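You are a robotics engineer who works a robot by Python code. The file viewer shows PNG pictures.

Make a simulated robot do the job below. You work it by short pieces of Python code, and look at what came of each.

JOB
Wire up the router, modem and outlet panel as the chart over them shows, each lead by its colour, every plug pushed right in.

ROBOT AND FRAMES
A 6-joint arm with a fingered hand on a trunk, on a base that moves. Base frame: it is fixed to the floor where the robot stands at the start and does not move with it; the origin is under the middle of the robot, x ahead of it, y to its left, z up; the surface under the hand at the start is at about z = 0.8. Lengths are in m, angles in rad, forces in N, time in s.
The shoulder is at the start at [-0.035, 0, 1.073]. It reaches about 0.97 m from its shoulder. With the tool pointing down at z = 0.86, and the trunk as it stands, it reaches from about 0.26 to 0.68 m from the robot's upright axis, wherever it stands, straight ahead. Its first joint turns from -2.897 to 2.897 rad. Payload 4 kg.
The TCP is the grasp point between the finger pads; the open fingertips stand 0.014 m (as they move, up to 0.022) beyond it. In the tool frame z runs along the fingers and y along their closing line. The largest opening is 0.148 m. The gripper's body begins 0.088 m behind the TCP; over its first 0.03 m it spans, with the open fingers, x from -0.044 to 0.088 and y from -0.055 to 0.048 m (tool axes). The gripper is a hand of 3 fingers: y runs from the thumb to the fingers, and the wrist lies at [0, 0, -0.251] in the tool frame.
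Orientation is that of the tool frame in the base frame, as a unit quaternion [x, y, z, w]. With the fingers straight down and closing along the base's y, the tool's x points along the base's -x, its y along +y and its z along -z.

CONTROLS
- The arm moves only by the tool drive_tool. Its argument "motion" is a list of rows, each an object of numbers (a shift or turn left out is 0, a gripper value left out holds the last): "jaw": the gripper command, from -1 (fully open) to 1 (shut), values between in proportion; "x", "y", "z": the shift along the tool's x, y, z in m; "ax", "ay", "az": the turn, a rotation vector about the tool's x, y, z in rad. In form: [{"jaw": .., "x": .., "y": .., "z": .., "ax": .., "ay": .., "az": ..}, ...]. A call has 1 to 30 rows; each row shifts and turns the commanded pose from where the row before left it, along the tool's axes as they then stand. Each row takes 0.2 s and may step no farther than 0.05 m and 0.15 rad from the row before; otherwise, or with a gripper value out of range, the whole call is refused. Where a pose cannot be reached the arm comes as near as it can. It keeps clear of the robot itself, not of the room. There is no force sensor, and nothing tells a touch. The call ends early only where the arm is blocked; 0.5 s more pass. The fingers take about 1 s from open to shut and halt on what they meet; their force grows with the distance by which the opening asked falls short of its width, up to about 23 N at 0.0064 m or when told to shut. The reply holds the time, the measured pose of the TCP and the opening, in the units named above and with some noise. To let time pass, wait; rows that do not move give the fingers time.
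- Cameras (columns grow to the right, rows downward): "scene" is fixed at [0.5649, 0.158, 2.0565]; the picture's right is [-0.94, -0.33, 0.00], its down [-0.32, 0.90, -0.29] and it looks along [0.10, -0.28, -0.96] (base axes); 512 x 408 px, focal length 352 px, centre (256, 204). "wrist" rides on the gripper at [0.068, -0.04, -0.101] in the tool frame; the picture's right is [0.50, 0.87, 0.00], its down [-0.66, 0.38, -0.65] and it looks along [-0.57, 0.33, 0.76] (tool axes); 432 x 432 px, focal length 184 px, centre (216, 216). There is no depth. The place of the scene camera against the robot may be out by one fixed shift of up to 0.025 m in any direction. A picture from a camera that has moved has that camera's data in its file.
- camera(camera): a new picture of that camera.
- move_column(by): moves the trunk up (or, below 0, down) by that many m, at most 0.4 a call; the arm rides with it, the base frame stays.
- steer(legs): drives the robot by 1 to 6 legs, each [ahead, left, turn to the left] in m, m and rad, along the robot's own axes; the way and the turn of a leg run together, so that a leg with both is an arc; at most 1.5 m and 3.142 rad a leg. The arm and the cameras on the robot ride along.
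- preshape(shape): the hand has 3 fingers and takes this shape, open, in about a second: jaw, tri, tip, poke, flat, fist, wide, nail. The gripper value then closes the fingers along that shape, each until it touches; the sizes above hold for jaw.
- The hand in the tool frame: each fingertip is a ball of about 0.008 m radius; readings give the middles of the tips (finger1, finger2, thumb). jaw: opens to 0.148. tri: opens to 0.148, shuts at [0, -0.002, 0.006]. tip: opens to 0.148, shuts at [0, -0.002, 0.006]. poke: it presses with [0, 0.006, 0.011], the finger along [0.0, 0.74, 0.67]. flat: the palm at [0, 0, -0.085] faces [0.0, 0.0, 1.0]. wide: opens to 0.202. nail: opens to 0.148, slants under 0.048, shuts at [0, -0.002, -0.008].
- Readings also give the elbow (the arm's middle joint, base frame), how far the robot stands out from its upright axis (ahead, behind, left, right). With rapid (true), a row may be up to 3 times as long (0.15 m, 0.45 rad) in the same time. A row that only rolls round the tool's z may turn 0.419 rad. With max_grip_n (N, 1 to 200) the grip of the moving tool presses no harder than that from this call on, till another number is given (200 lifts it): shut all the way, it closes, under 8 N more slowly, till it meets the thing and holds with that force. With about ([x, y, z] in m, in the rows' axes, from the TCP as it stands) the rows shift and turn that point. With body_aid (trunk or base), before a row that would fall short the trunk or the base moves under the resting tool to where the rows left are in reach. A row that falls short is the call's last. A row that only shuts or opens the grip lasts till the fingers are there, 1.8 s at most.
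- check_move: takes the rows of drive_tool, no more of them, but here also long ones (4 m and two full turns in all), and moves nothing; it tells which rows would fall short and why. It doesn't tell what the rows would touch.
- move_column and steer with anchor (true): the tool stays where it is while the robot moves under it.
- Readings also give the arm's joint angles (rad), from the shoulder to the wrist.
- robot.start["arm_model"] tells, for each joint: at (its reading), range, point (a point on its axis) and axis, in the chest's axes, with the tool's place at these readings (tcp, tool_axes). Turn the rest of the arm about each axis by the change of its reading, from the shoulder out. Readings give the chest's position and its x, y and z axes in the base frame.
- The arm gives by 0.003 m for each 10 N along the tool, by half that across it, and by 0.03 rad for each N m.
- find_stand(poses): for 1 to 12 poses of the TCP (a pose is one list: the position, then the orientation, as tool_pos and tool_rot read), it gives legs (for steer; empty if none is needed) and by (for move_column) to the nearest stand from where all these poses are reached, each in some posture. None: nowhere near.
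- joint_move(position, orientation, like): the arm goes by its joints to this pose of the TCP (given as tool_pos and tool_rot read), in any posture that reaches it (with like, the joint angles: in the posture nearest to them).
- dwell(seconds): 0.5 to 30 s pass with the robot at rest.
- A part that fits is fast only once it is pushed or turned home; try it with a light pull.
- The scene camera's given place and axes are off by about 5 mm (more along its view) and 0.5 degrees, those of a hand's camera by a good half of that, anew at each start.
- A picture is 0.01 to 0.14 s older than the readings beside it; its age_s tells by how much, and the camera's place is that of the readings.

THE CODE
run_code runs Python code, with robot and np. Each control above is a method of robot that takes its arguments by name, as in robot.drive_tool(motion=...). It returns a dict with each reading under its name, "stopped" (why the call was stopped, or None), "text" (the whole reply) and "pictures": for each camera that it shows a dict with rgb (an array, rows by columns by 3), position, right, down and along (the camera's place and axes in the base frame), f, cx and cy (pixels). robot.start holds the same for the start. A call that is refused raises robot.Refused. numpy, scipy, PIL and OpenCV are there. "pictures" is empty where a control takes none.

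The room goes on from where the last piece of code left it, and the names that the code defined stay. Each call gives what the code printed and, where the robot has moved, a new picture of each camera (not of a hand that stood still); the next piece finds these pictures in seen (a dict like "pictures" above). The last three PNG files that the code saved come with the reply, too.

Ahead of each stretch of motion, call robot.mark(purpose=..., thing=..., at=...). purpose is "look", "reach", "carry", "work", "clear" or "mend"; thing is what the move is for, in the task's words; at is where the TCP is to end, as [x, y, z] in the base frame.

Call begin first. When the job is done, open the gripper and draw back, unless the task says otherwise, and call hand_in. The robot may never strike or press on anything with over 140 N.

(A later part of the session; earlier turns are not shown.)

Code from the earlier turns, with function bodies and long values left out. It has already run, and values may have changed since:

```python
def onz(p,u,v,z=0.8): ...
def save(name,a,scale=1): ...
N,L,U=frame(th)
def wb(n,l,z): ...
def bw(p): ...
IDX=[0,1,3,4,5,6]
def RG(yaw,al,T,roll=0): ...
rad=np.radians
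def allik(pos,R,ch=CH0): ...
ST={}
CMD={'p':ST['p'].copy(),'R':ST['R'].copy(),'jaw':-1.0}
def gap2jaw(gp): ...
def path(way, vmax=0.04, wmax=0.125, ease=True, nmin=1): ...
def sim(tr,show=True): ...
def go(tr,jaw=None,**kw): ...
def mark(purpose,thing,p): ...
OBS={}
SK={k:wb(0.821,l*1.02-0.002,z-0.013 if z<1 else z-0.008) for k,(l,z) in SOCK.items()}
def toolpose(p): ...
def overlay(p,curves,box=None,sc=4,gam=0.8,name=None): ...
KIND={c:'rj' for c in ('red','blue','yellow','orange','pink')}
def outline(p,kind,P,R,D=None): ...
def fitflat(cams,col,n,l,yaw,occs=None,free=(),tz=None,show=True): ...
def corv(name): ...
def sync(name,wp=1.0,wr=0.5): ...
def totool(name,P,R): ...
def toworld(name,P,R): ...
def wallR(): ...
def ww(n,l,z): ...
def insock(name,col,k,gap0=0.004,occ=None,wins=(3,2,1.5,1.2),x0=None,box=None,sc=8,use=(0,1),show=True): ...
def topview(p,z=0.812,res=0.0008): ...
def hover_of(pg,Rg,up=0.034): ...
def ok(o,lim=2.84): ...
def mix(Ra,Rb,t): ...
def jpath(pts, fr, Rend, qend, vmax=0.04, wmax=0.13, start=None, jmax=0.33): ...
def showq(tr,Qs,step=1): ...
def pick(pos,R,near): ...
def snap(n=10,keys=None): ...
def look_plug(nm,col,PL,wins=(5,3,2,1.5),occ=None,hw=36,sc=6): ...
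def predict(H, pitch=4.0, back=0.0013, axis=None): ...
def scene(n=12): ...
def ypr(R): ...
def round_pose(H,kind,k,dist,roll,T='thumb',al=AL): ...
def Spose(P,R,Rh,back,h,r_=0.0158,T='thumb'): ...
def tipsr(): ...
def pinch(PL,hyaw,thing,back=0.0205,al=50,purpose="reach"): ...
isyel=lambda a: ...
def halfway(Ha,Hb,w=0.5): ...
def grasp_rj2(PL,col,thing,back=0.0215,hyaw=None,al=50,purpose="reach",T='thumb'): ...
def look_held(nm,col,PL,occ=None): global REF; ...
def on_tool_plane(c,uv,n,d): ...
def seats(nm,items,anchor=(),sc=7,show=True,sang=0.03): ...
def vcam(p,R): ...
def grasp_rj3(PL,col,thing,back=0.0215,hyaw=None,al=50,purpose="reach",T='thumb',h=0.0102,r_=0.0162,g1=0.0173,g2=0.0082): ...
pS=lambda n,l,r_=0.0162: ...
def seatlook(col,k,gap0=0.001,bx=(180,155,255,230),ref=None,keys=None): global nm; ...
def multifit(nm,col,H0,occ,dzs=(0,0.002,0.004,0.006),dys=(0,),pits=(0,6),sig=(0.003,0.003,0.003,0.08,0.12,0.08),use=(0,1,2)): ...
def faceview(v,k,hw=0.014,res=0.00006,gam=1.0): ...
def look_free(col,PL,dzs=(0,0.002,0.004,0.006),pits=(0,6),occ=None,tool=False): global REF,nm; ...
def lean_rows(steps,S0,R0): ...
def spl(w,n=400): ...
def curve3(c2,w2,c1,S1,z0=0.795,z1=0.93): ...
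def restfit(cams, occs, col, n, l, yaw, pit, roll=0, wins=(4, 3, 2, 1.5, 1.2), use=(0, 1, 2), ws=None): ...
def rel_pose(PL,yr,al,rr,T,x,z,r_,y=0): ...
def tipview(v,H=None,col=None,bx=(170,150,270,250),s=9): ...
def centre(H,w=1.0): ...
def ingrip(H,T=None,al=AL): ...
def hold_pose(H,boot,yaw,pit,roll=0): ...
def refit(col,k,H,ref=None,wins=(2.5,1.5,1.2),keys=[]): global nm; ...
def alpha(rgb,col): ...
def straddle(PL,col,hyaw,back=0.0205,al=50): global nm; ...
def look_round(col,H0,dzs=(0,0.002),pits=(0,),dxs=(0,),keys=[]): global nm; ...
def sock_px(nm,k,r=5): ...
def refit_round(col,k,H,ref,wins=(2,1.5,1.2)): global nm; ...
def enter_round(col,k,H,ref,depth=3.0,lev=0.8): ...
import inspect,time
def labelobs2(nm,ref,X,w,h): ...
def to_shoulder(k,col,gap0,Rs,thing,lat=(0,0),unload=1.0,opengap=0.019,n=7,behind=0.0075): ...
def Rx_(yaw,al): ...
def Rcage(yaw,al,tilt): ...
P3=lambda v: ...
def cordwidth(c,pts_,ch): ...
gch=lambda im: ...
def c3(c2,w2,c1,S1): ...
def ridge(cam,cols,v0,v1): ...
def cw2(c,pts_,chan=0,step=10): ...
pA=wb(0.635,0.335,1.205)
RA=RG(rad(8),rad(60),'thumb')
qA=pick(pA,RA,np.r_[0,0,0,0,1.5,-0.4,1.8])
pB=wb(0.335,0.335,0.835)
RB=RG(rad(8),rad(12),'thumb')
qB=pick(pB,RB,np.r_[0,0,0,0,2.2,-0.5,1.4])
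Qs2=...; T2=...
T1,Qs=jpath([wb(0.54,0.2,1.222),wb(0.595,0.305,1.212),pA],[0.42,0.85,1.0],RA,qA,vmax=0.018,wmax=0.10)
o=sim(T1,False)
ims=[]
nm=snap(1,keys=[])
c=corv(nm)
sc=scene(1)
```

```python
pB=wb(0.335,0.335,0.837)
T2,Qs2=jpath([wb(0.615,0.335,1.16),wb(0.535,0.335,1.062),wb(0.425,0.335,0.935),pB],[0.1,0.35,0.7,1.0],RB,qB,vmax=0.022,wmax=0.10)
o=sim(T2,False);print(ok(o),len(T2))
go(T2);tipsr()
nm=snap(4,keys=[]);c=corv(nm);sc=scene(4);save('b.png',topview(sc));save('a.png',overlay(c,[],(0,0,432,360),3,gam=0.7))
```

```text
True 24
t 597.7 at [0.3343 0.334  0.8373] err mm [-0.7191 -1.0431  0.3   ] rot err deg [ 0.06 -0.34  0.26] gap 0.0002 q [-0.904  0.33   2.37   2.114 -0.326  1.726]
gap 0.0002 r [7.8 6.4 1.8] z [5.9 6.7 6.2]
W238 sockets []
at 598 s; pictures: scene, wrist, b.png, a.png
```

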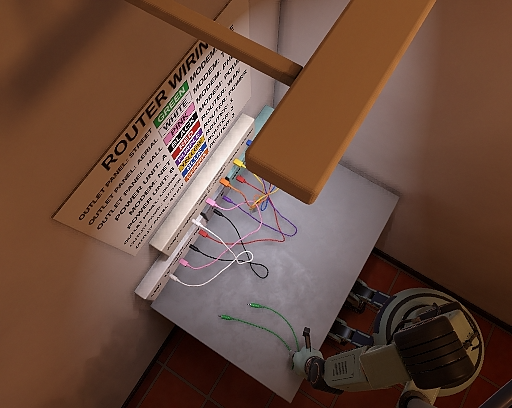

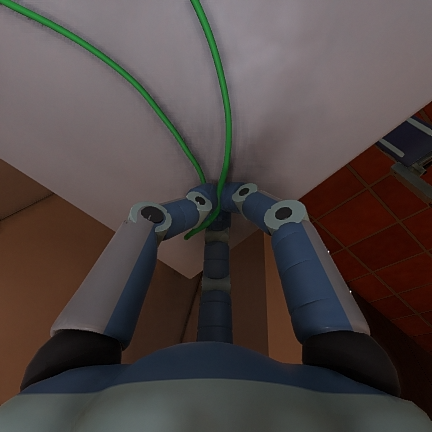

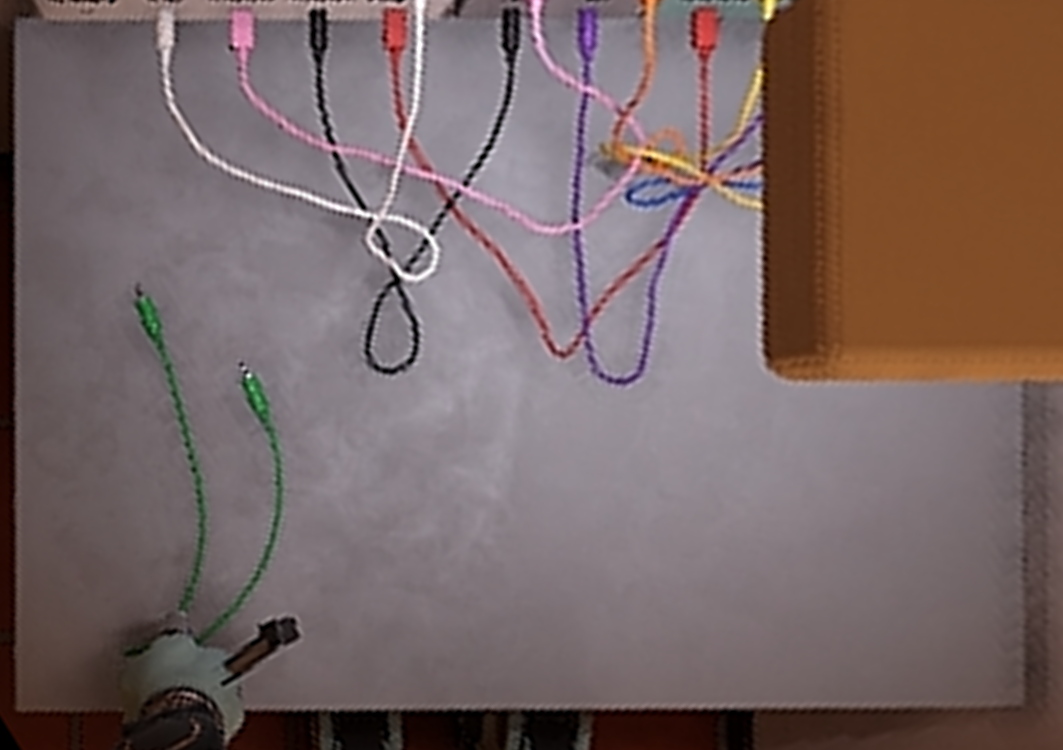

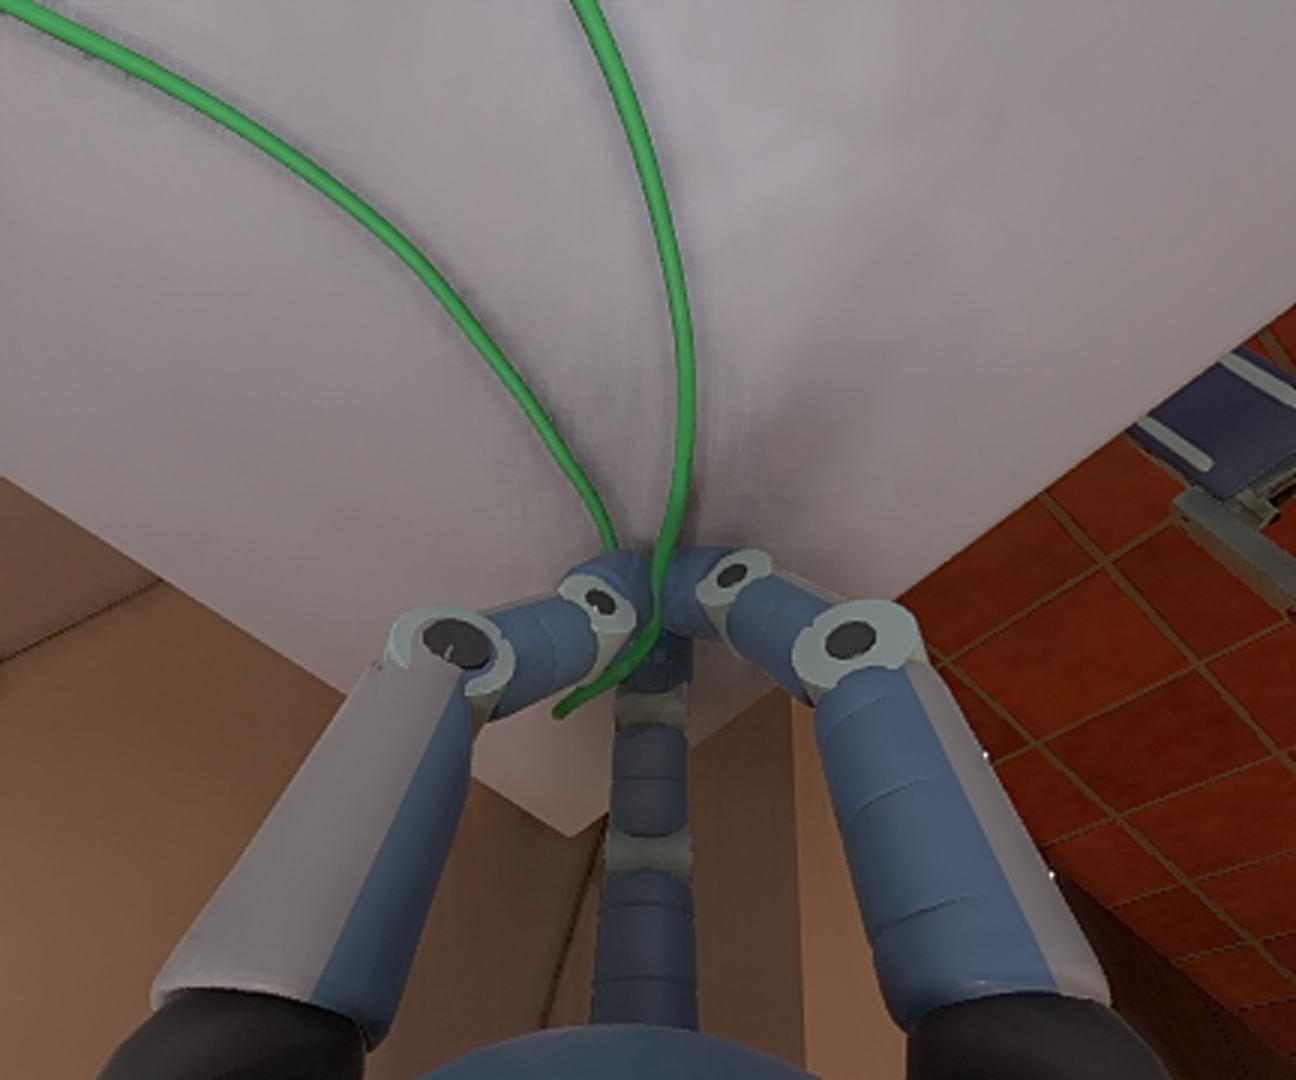

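```python
p0,R0=CMD['p'].copy(),CMD['R'].copy()
mark("clear","green lead's cord",p0+U*0.04)
go([(p0,R0),(p0+U*0.015,R0),(p0+U*0.04,R0)],jaw=[-1.0,None,None],max_grip_n=200);tipsr()
nm=snap(4,keys=[]);c=corv(nm);sc=scene(10);save('b.png',topview(sc))
```

```text
t 600.0 at [0.3331 0.3342 0.8768] err mm [-1.9029 -0.8013 -0.2   ] rot err deg [ 0.13 -0.25  0.26] gap 0.1482 q [-0.923  0.22   2.36   2.361 -0.407  1.478]
gap 0.1482 r [81.2 81.8 82.2] z [6.6 5.8 6.1]
W239 sockets []
at 600 s; pictures: scene, wrist, b.png
```

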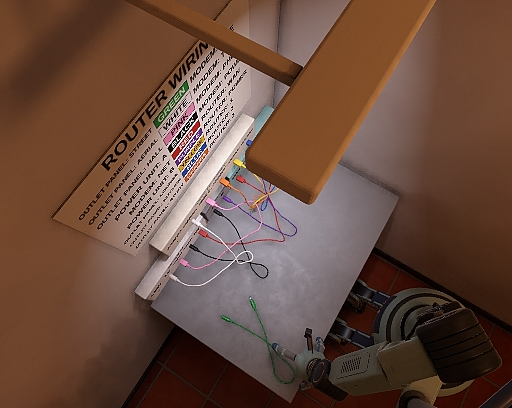

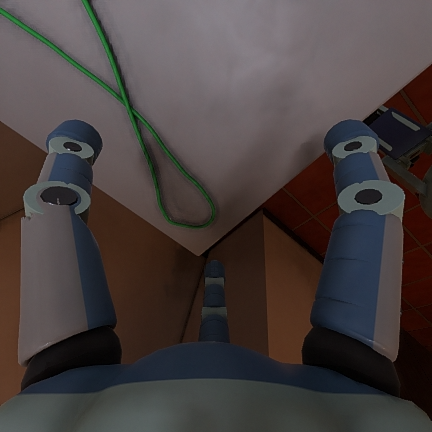

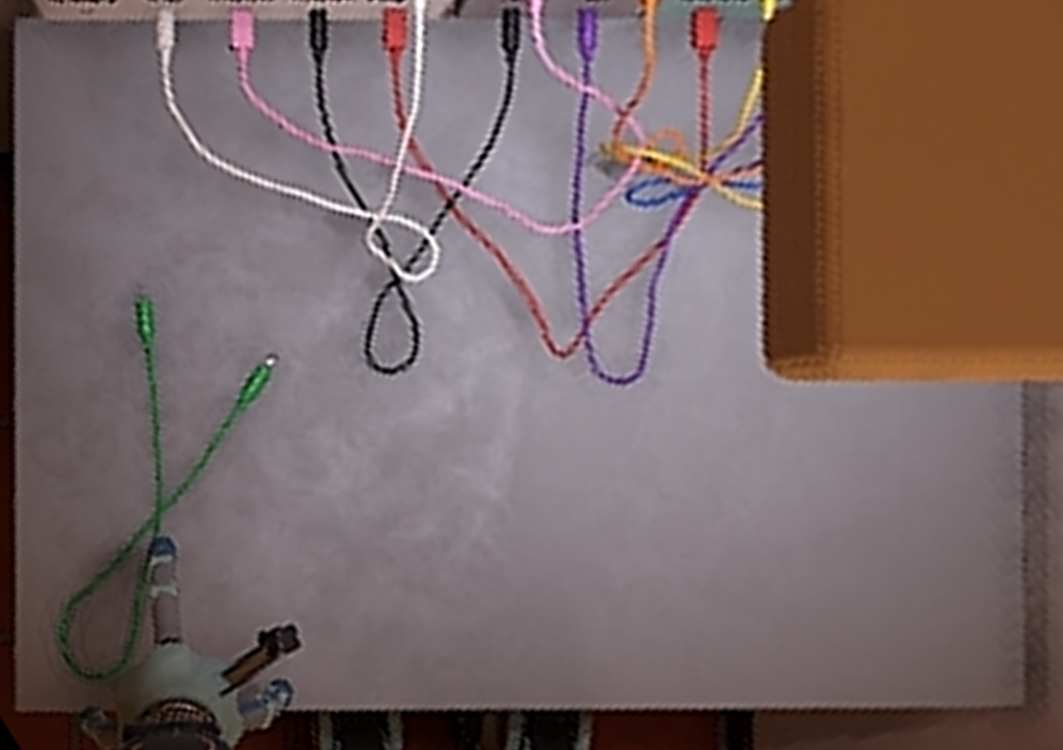

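```python
print(KIND)
P,R,D=fitflat([sc],'green',0.612,0.365,rad(6));PL=(P,R)
P2,R2,D=fitflat([sc],'green',0.557,0.267,rad(-33))
save('a.png',overlay(sc,outline(sc,'co',*PL)+outline(sc,'co',P2,R2),(210,288,270,333),16))
hy=float(ypr(PL[1])[0]);Rh=RG(rad(hy),rad(50),'thumb');pg=Spose(*PL,Rh,0.024,0.0125);ph=hover_of(pg,Rh,0.024)
print([q[IDX].round(2) for q in allik(ph,Rh,ST['ch'])])
qe=pick(ph,Rh,np.r_[0,0,0,0,1.2,-0.7,2.0])
tr,Qs=jpath([wb(0.45,0.335,0.90),ph+ww(-30,0,25),ph],[0.5,0.95,1.0],Rh,qe)
showq(tr,Qs);o=sim(tr,False);print(ok(o),o[-1].round(2))
```

```text
{'red': 'rj', 'blue': 'rj', 'yellow': 'rj', 'orange': 'rj', 'pink': 'rj', 'purple': 'dc', 'black': 'dc', 'green': 'co', 'white': 'co'}
green front at [0.6082 0.3658 0.8064] yaw 6.3 table 0.8 {'Lb': np.float64(28.2), 'w': np.float64(12.8), 'h': np.float64(12.8)} rms 0.231
green front at [0.555  0.268  0.8064] yaw -34.9 table 0.8 {'Lb': np.float64(28.2), 'w': np.float64(12.8), 'h': np.float64(12.8)} rms 0.207
[array([-0.69,  0.6 ,  2.11, -2.31,  0.71, -0.39]), array([-0.69,  0.6 ,  2.11,  0.83, -0.71,  2.75])]
[-0.91  0.21  2.35  2.26 -0.43  1.56] [0.353 0.334 0.884] wrist [0.29 0.33 1.13] z [ 0.26  0.02 -0.96]
[-0.9   0.22  2.33  2.04 -0.47  1.74] [0.386 0.332 0.894] wrist [0.29 0.33 1.13] z [ 0.37  0.   -0.93]
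[-0.89  0.25  2.31  1.82 -0.52  1.93] [0.42  0.333 0.899] wrist [0.3  0.33 1.12] z [ 0.47 -0.01 -0.88]
[-0.87  0.3   2.28  1.58 -0.57  2.13] [0.454 0.336 0.9  ] wrist [0.31 0.34 1.11] z [ 0.57 -0.01 -0.82]
[-0.83  0.36  2.26  1.31 -0.62  2.35] [0.488 0.341 0.895] wrist [0.32 0.34 1.08] z [ 0.65  0.02 -0.76]
[-0.78  0.44  2.24  1.06 -0.67  2.57] [0.52  0.347 0.884] wrist [0.34 0.33 1.06] z [ 0.72  0.06 -0.7 ]
[-0.73  0.52  2.18  0.9  -0.7   2.7 ] [0.551 0.351 0.869] wrist [0.36 0.33 1.03] z [ 0.75  0.09 -0.66]
[-0.7   0.57  2.13  0.85 -0.71  2.75] [0.57  0.351 0.854] wrist [0.38 0.33 1.02] z [ 0.76  0.09 -0.64]
[-0.69  0.6   2.11  0.83 -0.71  2.75] [0.578 0.351 0.846] wrist [0.39 0.33 1.01] z [ 0.76  0.08 -0.64]
True [-0.69  0.6   2.11  0.83 -0.71  2.75  0.    0.58  0.35  0.85  0.39  0.33  1.01]
at 600 s; pictures: a.png
```

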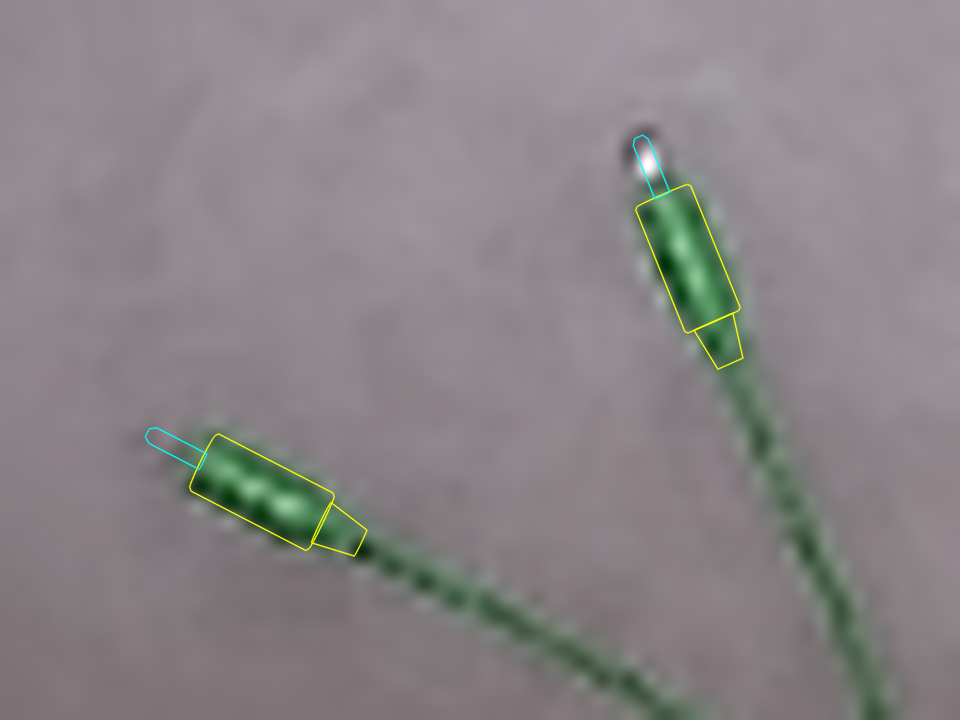

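```python
mark("reach","green lead's plug",pg)
go(tr,jaw=gap2jaw(0.028),max_grip_n=200)
nm=snap(12,keys=[]);PL=look_plug(nm,'green',PL,wins=(4,3,2,1.5));sync(nm,1.0);print(bw(PL[0]),ypr(PL[1]))
```

```text
t 602.3 at [0.5768 0.3499 0.847 ] err mm [-0.7427 -0.9563  0.7201] rot err deg [-0.03 -0.2   0.4 ] gap 0.0291 q [-0.688  0.6    2.114  0.82  -0.714  2.761]
W240 sockets []
green front [0.6096 0.3663 0.8064] yaw 7.3 table 0.8 {} rms px 0.25 [79]
sync mm [-2.2658 -2.9654  0.0621] deg [ 0.03 -0.16  0.42]
[0.6096 0.3663 0.8064] [7.3 0.  0. ]
at 602 s; pictures: scene, wrist, a.png
```

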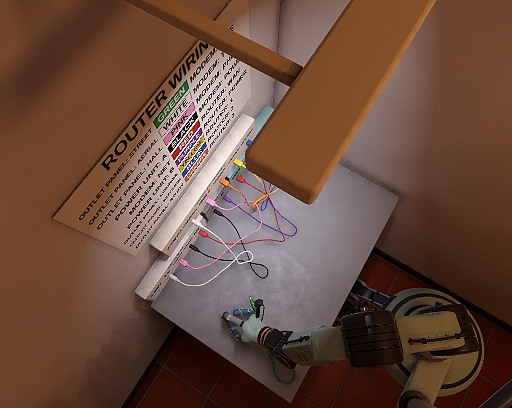

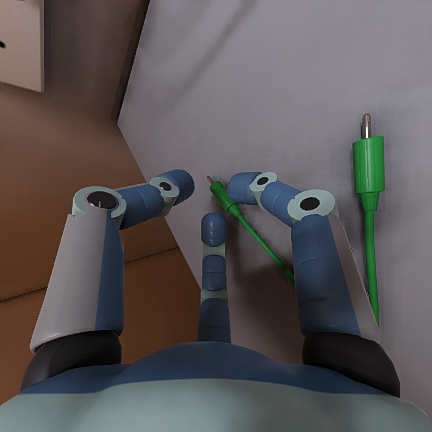

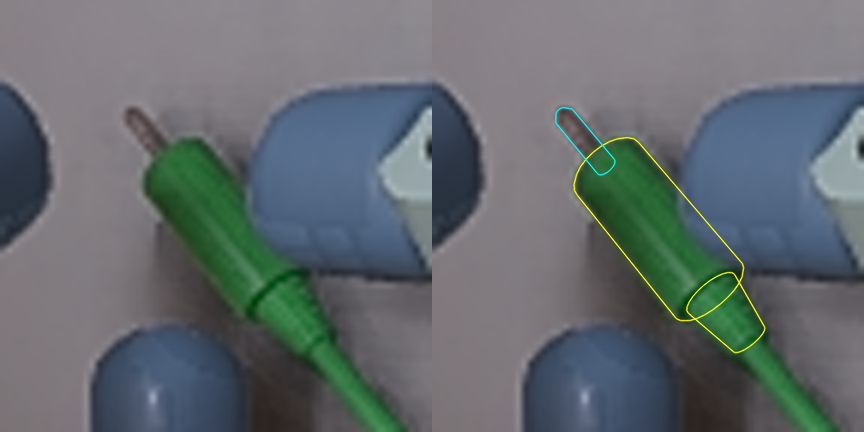

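```python
hy=7.3
K=straddle(PL,'green',hy,back=0.024);print(bw(K[0]),ypr(K[1]),(ST['tips']*1000).round(1))
```

```text
t 603.3 at [0.5876 0.3643 0.8221] err mm [ 1.5029  2.098  -0.1799] rot err deg [-0.02 -0.12 -0.06] gap 0.0285 q [-0.689  0.681  2.042  0.805 -0.719  2.773]
W241 sockets []
green front [0.6098 0.3645 0.8064] yaw 6.3 table 0.8 {} rms px 0.23 [121]
sync mm [ 1.069  -0.8645 -1.6968] deg [ 0.01 -0.12 -0.06]
plug vs hand: yaw,pitch up,roll [-0.9 -0.1 -0. ]  tips [[-23.9, -19.4, 2.7], [-25.4, 18.7, 3.0], [-3.8, 0.1, 27.8]]
[0.6098 0.3645 0.8064] [6.3 0.  0. ] [[ 19.3  10.7   6.3]
 [-18.8  11.1   5.4]
 [  0.1 -21.6   5.8]]
at 603 s; pictures: scene, wrist, a.png
```

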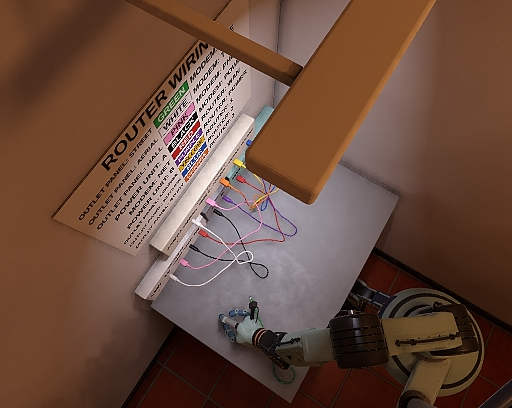

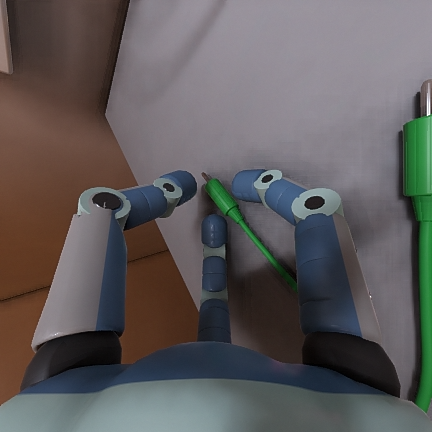

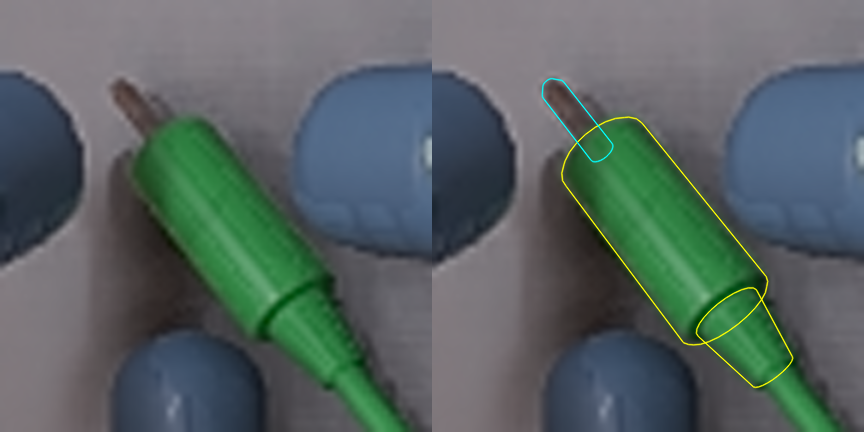

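```python
PL=K;hy=6.6
pinch((PL[0]-PL[1][:,1]*0.0003,PL[1]),hy,"green lead's plug",back=0.024)
Hf,Hc=look_round('green',lambda n:totool(n,*PL))
```

```text
t 605.0 at [0.5869 0.3647 0.8197] err mm [0.3127 3.0992 2.2201] rot err deg [ 0.12 -0.17  0.17] gap 0.0159 q [-0.695  0.688  2.039  0.817 -0.724  2.772]
gap 0.0159 r [13.9 13.6 12.8] z [5.3 5.2 5.2]
t 610.7 at [0.5871 0.3651 0.8198] err mm [0.5381 3.4586 1.8201] rot err deg [ 0.12 -0.17  0.17] gap 0.0159 q [-0.695  0.688  2.037  0.82  -0.723  2.77 ]
gap 0.0159 r [13.9 13.6 12.8] z [5.3 5.2 5.2]
W242 sockets []
scores [np.float64(71.4), np.float64(71.3)]
plug vs hand: yaw,pitch up,roll [ 0.3 -0.5  0. ]  tips [[-24.1, -13.1, 7.2], [-24.3, 11.8, 6.9], [-12.4, -0.6, 21.4]]
centre shift [-0.63 -0.62  0.99]
plug vs hand: yaw,pitch up,roll [ 0.3 -0.5  0. ]  tips [[-23.5, -12.5, 6.2], [-23.7, 12.5, 5.9], [-11.8, -0.0, 20.5]]
W242 [0.6119 0.3677 0.8057] [0.6114 0.367  0.8067] [ 7.1 -0.2 -0. ] [[12.7, 5.6, 5.3], [-12.2, 6.0, 5.2], [0.2, -12.8, 5.2]]
at 611 s; pictures: scene, wrist, a.png
```

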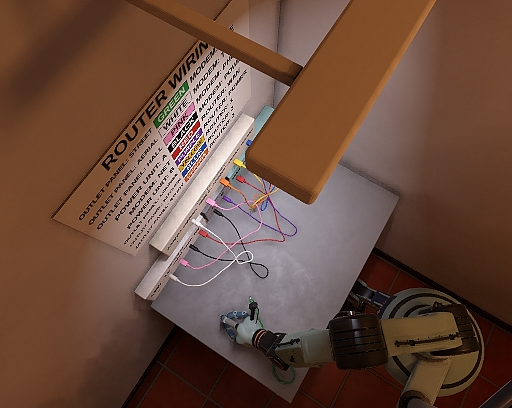

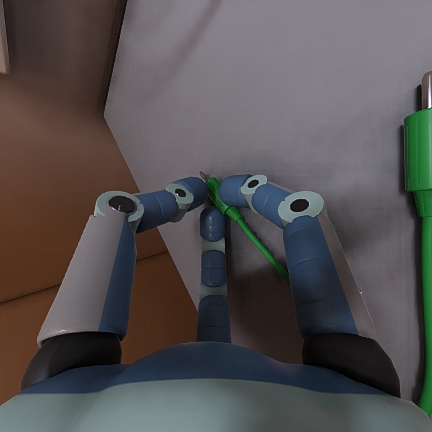

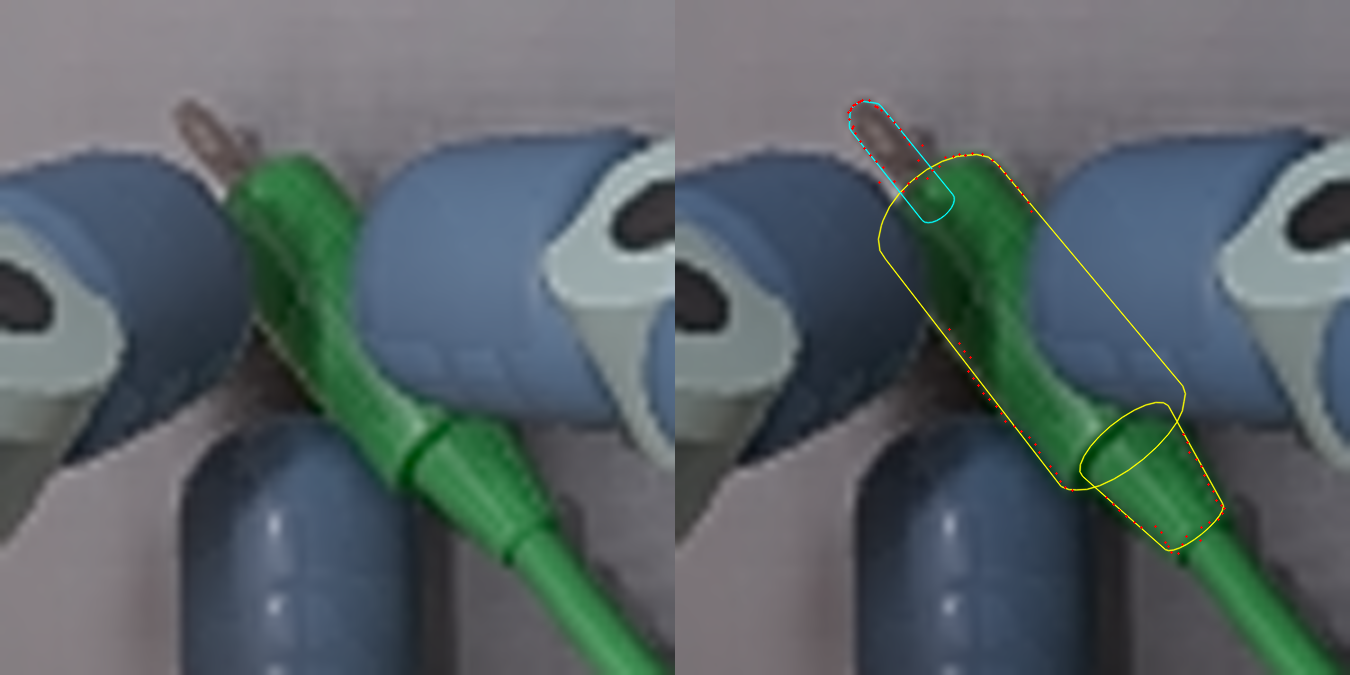

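```python
p0,R0=CMD['p'].copy(),CMD['R'].copy();p1=p0-U*0.0036
mark("mend","green lead's plug",ST['p']-U*0.003)
go([(p0,R0),(p1,R0)],jaw=[gap2jaw(0.0145),None],max_grip_n=2);tipsr()
go([(p1,R0),(p1+U*0.0004,R0)],jaw=gap2jaw(0.0100));tipsr()
PL=toworld(nm,*Hc)
Hf,Hc=look_round('green',lambda n:totool(n,*PL))
```

```text
t 611.6 at [0.5855 0.3644 0.8174] err mm [-1.052   2.7867  3.0201] rot err deg [ 0.06 -0.26  0.14] gap 0.0142 q [-0.695  0.695  2.035  0.817 -0.728  2.775]
gap 0.0142 r [15.8 14.3 15.3] z [5.9 6.3 6.1]
t 612.4 at [0.5878 0.3635 0.8156] err mm [1.2101 1.8685 0.8201] rot err deg [ 0.12 -0.17  0.17] gap 0.013 q [-0.695  0.696  2.035  0.815 -0.728  2.777]
gap 0.013 r [14.8 14.2 11.8] z [6.6 4.5 5.3]
W243 sockets []
scores [np.float64(65.6), np.float64(65.4)]
plug vs hand: yaw,pitch up,roll [ 1.3 -0.4 -0.1]  tips [[-24.4, -14.5, 3.2], [-25.2, 11.8, 4.9], [-13.6, -1.4, 18.0]]
centre shift [-1.41 -1.35  2.1 ]
plug vs hand: yaw,pitch up,roll [ 1.3 -0.4 -0.1]  tips [[-23.0, -13.2, 1.1], [-23.8, 13.2, 2.8], [-12.2, -0.0, 15.9]]
W243 [0.6127 0.3695 0.8053] [0.6115 0.368  0.8074] [ 8.  -0.2 -0. ] [[13.4, 6.2, 6.6], [-12.9, 5.9, 4.5], [0.0, -11.8, 5.3]]
at 612 s; pictures: scene, wrist, a.png
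```

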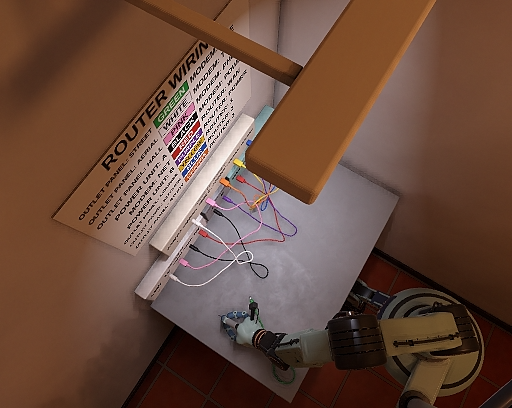

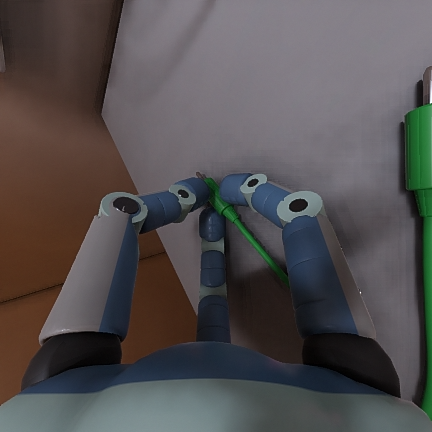

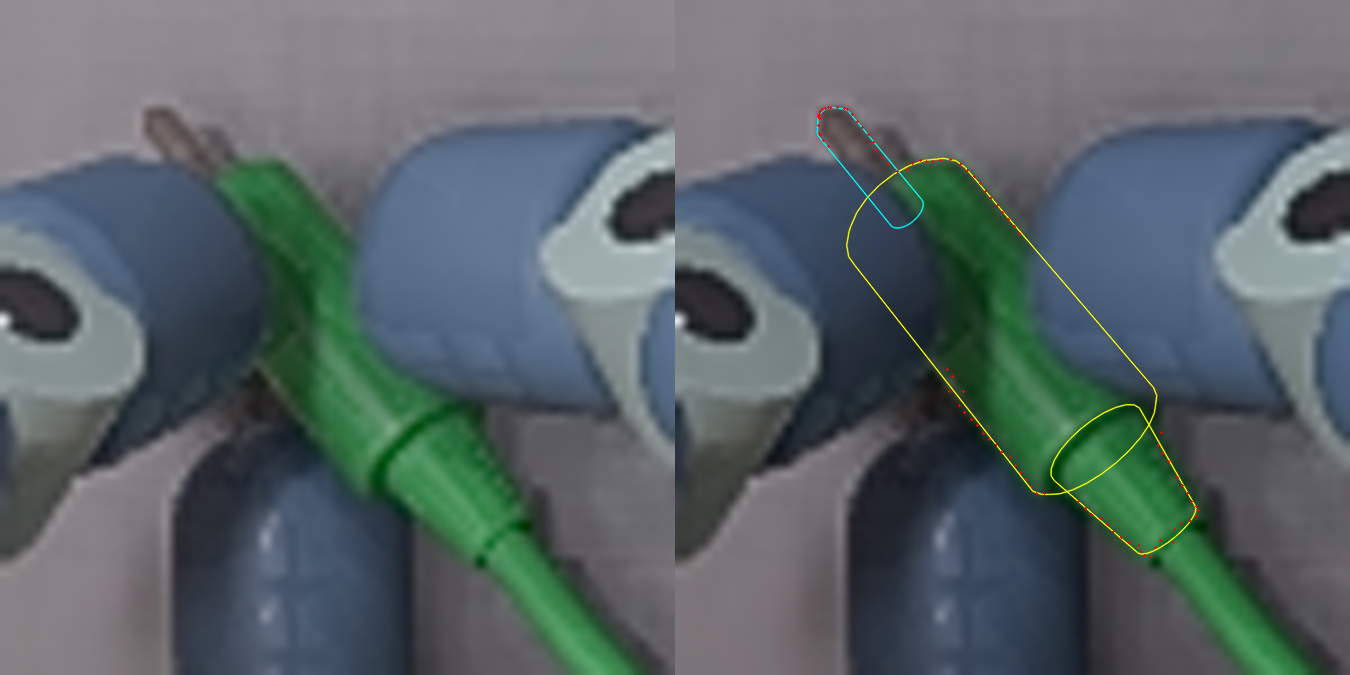

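```python
H=halfway(Hf,Hc);sync(nm,0.8)
pa,Ra=round_pose(predict(H,-3,0.0003),'co','LINE',0.016,0,al=rad(47))
print(bw(pa),[q[IDX].round(2) for q in allik(pa,Ra,ST['ch'])])
p0,R0=CMD['p'].copy(),CMD['R'].copy()
tr=path([(p0+ww(2,0,22),R0),(wb(0.66,0.385,0.905),mix(R0,Ra,0.6)),(pa+ww(-25,0,-1),Ra),(pa,Ra)],vmax=0.022)
o=sim(tr,False);print(o[:,3:6].round(2).tolist())
if ok(o):
    mark("carry","green lead's plug to socket LINE",pa)
    go(tr);tipsr()
    Hf,Hc=look_round('green',H,dzs=(0,-0.002),pits=(0,5,10),keys=None)
    print([k for k in OBS if k[0]==nm])
    c=corv(nm);save('b.png',overlay(c,[(SK['LINE'],(255,0,0))],(130,90,290,250),5,gam=0.7))
```

```text
sync mm [0.7487 2.6633 2.0591] deg [ 0.13 -0.17  0.13]
[0.7588 0.3995 0.9353] [array([-0.6 ,  0.74,  1.34, -1.29,  0.53, -1.53]), array([-0.6 ,  0.74,  1.34,  1.86, -0.53,  1.62])]
[[0.83, -0.71, 2.76], [0.89, -0.68, 2.7], [0.98, -0.64, 2.6], [1.08, -0.6, 2.49], [1.2, -0.57, 2.36], [1.32, -0.55, 2.23], [1.44, -0.54, 2.1], [1.56, -0.53, 1.97], [1.68, -0.53, 1.83], [1.78, -0.54, 1.72], [1.83, -0.53, 1.65], [1.86, -0.53, 1.62]]
t 615.3 at [0.758  0.3999 0.9357] err mm [-0.7705  0.3841  0.3912] rot err deg [-0.11  0.24 -0.08] gap 0.013 q [-0.607  0.742  1.33   1.876 -0.539  1.599]
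gap 0.013 r [14.8 14.2 11.8] z [6.6 4.5 5.3]
W244 sockets ['LINE']
scores [np.float64(68.4), np.float64(68.3), np.float64(67.4), np.float64(67.2), np.float64(61.7), np.float64(61.5)]
plug vs hand: yaw,pitch up,roll [ 0.6  8.8 -0. ]  tips [[-23.2, -14.0, 3.7], [-24.1, 12.3, 5.5], [-10.4, -0.7, 16.6]]
centre shift [-0.65 -0.85  1.42]
plug vs hand: yaw,pitch up,roll [ 0.6  8.8 -0. ]  tips [[-22.5, -13.2, 2.3], [-23.4, 13.2, 4.1], [-9.7, 0.1, 15.1]]
W244 [0.7825 0.4005 0.9249] [0.7817 0.3997 0.9263] [-0.5  5.9  0.1] [[13.4, 6.2, 6.6], [-12.9, 5.9, 4.5], [0.0, -11.8, 5.3]]
[('W244', 'LINE')]
at 616 s; pictures: scene, wrist, a.png, b.png
```

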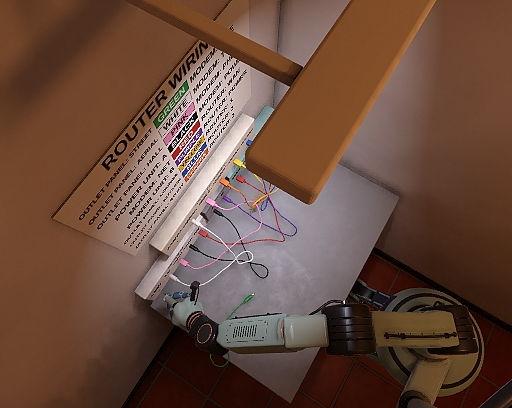

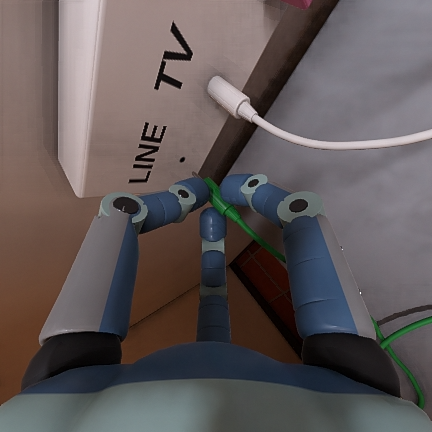

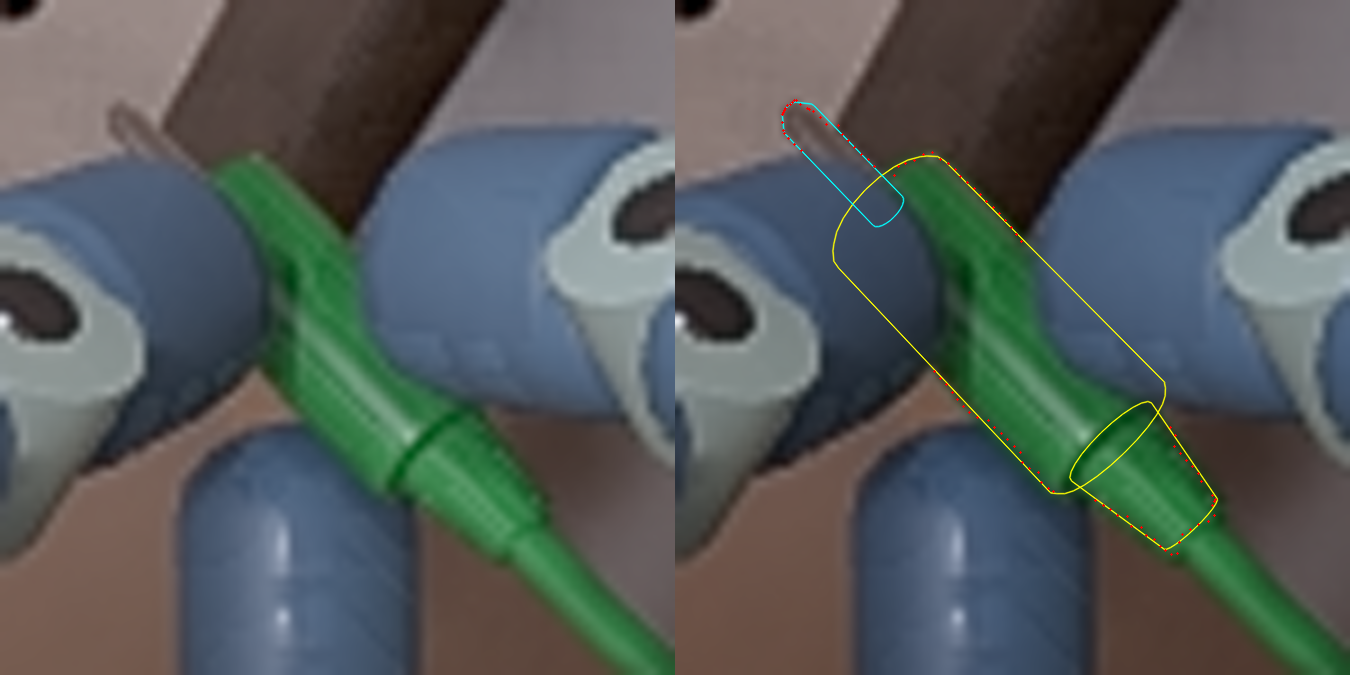

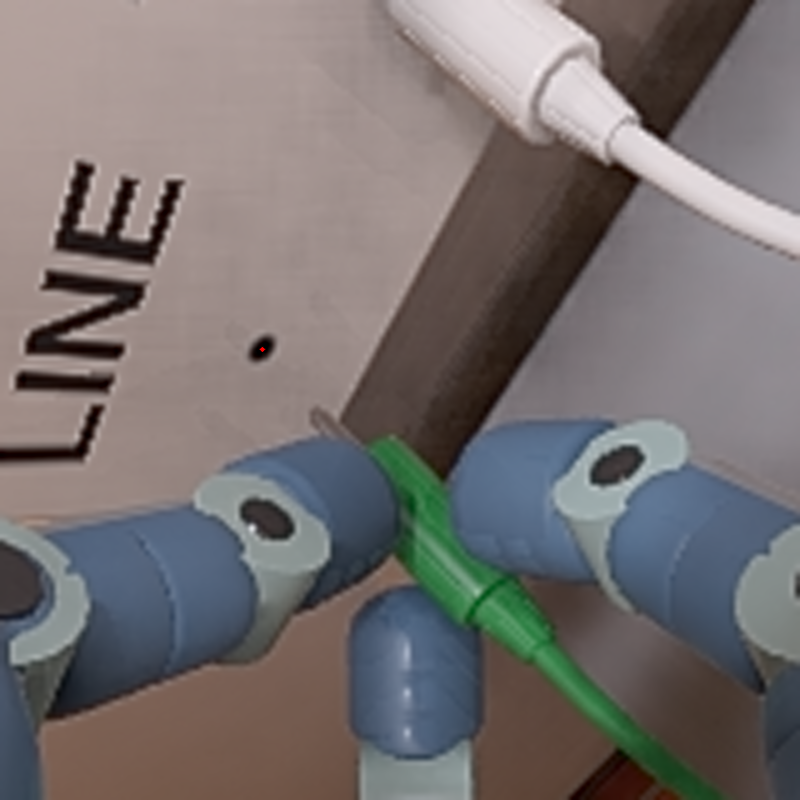

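```python
VLI=nm
res=enter_round('green','LINE',halfway(Hf,Hc),VLI)
Hn,HU=res
```

```text
sync mm [-0.9646 -0.021  -0.7908] deg [-0.02  0.25 -0.18]
t 616.4 at [0.77   0.4015 0.9381] err mm [-0.2965  1.5524  2.5804] rot err deg [ 0.02 -0.01 -0.09] gap 0.013 q [-0.583  0.775  1.203  2.176 -0.565  1.276]
W245 sockets ['LINE']
in hand: shift mm [-0.04 -0.   -0.08] roll,pitchdown,yaw deg [-0.  -1.9  0.5] n 103 rms px 0.22
centre shift [-0.2  -0.28  0.47]
W245 tip-socket mm (in,left,up) [-6.03  0.07  2.6 ] yaw,pitch up,roll deg [0.2 3.1 0.1]
sync mm [-0.2053  0.0962  1.1517] deg [ 0.08  0.04 -0.07]
t 617.6 at [0.7791 0.4017 0.9338] err mm [-0.0076  1.6044 -0.2243] rot err deg [ 0.02 -0.01 -0.09] gap 0.013 q [-0.574  0.801  1.159  2.204 -0.571  1.241]
gap 0.013 r [14.8 14.5 11.8] z [6.6 4.3 5.3]
W246 sockets []
in hand: shift mm [-0.6  -0.   -0.06] roll,pitchdown,yaw deg [-0.   1.6  1.6] n 97 rms px 0.24
centre shift [-0.07 -0.09  0.15]
W246 tip-socket mm (in,left,up) [ 2.02  0.64 -1.01] yaw,pitch up,roll deg [ 1.9  1.5 -0.1]
plug vs hand: yaw,pitch up,roll [ 2.7  9.2 -0.4]  tips [[-22.4, -13.1, 2.6], [-23.4, 13.0, 3.7], [-9.0, -0.3, 15.3]]
at 618 s; pictures: scene, wrist, b.png, a.png
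```

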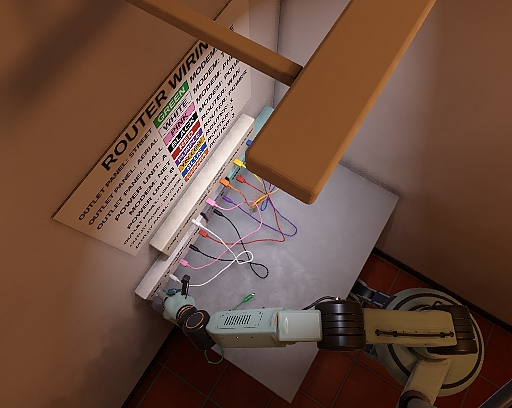

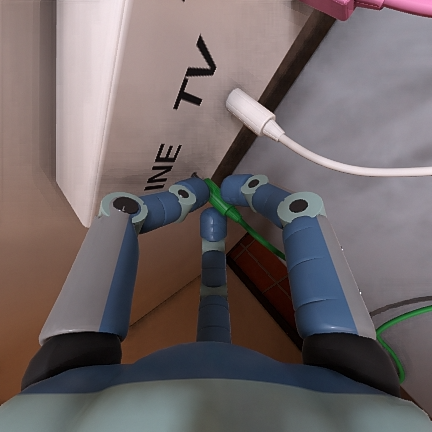

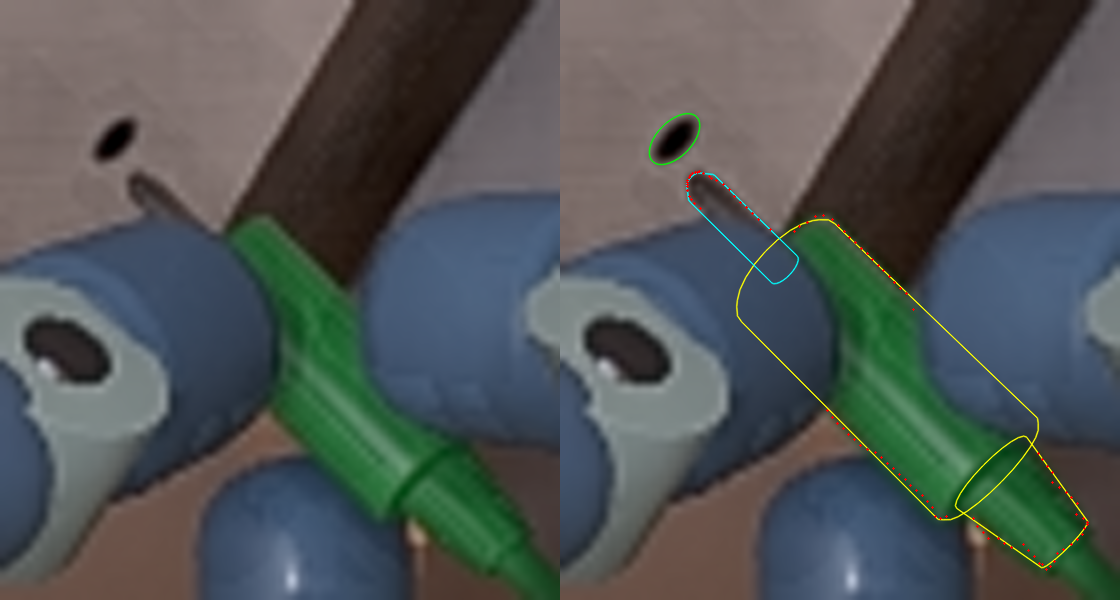

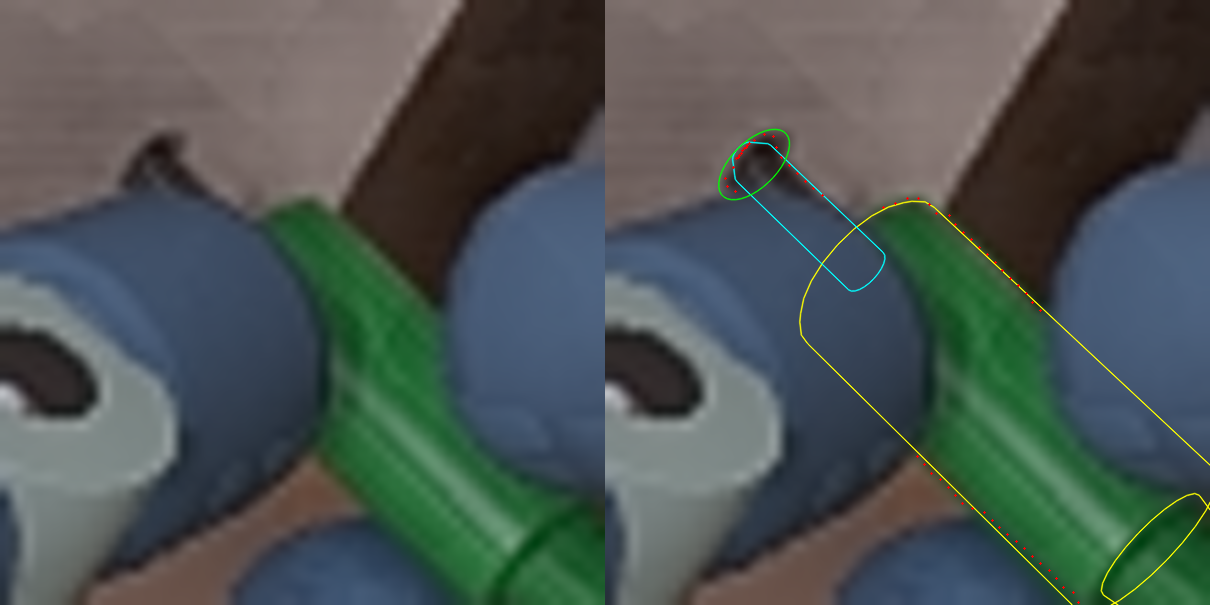

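```python
p0,R0=CMD['p'].copy(),CMD['R'].copy()
go([(p0+ww(2.2,0.6,0.5),R0),(p0+ww(4.4,0.7,0.6),R0),(p0+ww(6.5,0.7,0.6),R0)],jaw=[None,gap2jaw(0.0078),None],max_grip_n=8);tipsr()
nm=snap(8,keys=[]);labelobs2(nm,VLI,SK['LINE']+U*0.031-wallR()[:,1]*0.008,0.03,0.026);c=corv(nm)
x,P_,R_,im=insock(nm,'green','LINE',gap0=0.007,wins=(3,2,1.5,1.2),sc=10)
save('a.png',np.hstack([overlay(c,[],(175,155,255,235),9,gam=0.7),overlay(c,outline(c,'co',P_,R_),(175,155,255,235),9,gam=0.7)]))
pt,Rt=toolpose(c['raw']);print([((pt+Rt@np.array(t)-SK['LINE'])@wallR()*1000).round(1) for t in ST['tips']])
```

```text
t 618.7 at [0.7853 0.4019 0.9362] err mm [-0.2877  1.0437  1.5757] rot err deg [ 0.02 -0.01 -0.09] gap 0.0125 q [-0.571  0.815  1.127  2.231 -0.578  1.206]
gap 0.0125 r [11.9 11.7  6.7] z [5.  5.4 1.7]
W247 sockets []
label ok 0.98
W247 LINE gap mm 6.44 +- 0.55 yaw,pitch up [ 0.3 -1.1] [2.2 3.5] off [0.1  0.07] n 48 rms 0.2
[array([-28.2, -11.1,   2.8]), array([-27. ,  10.7,   3. ]), array([-21.7,  -0.9,  13.1])]
at 619 s; pictures: scene, wrist, a.png
```

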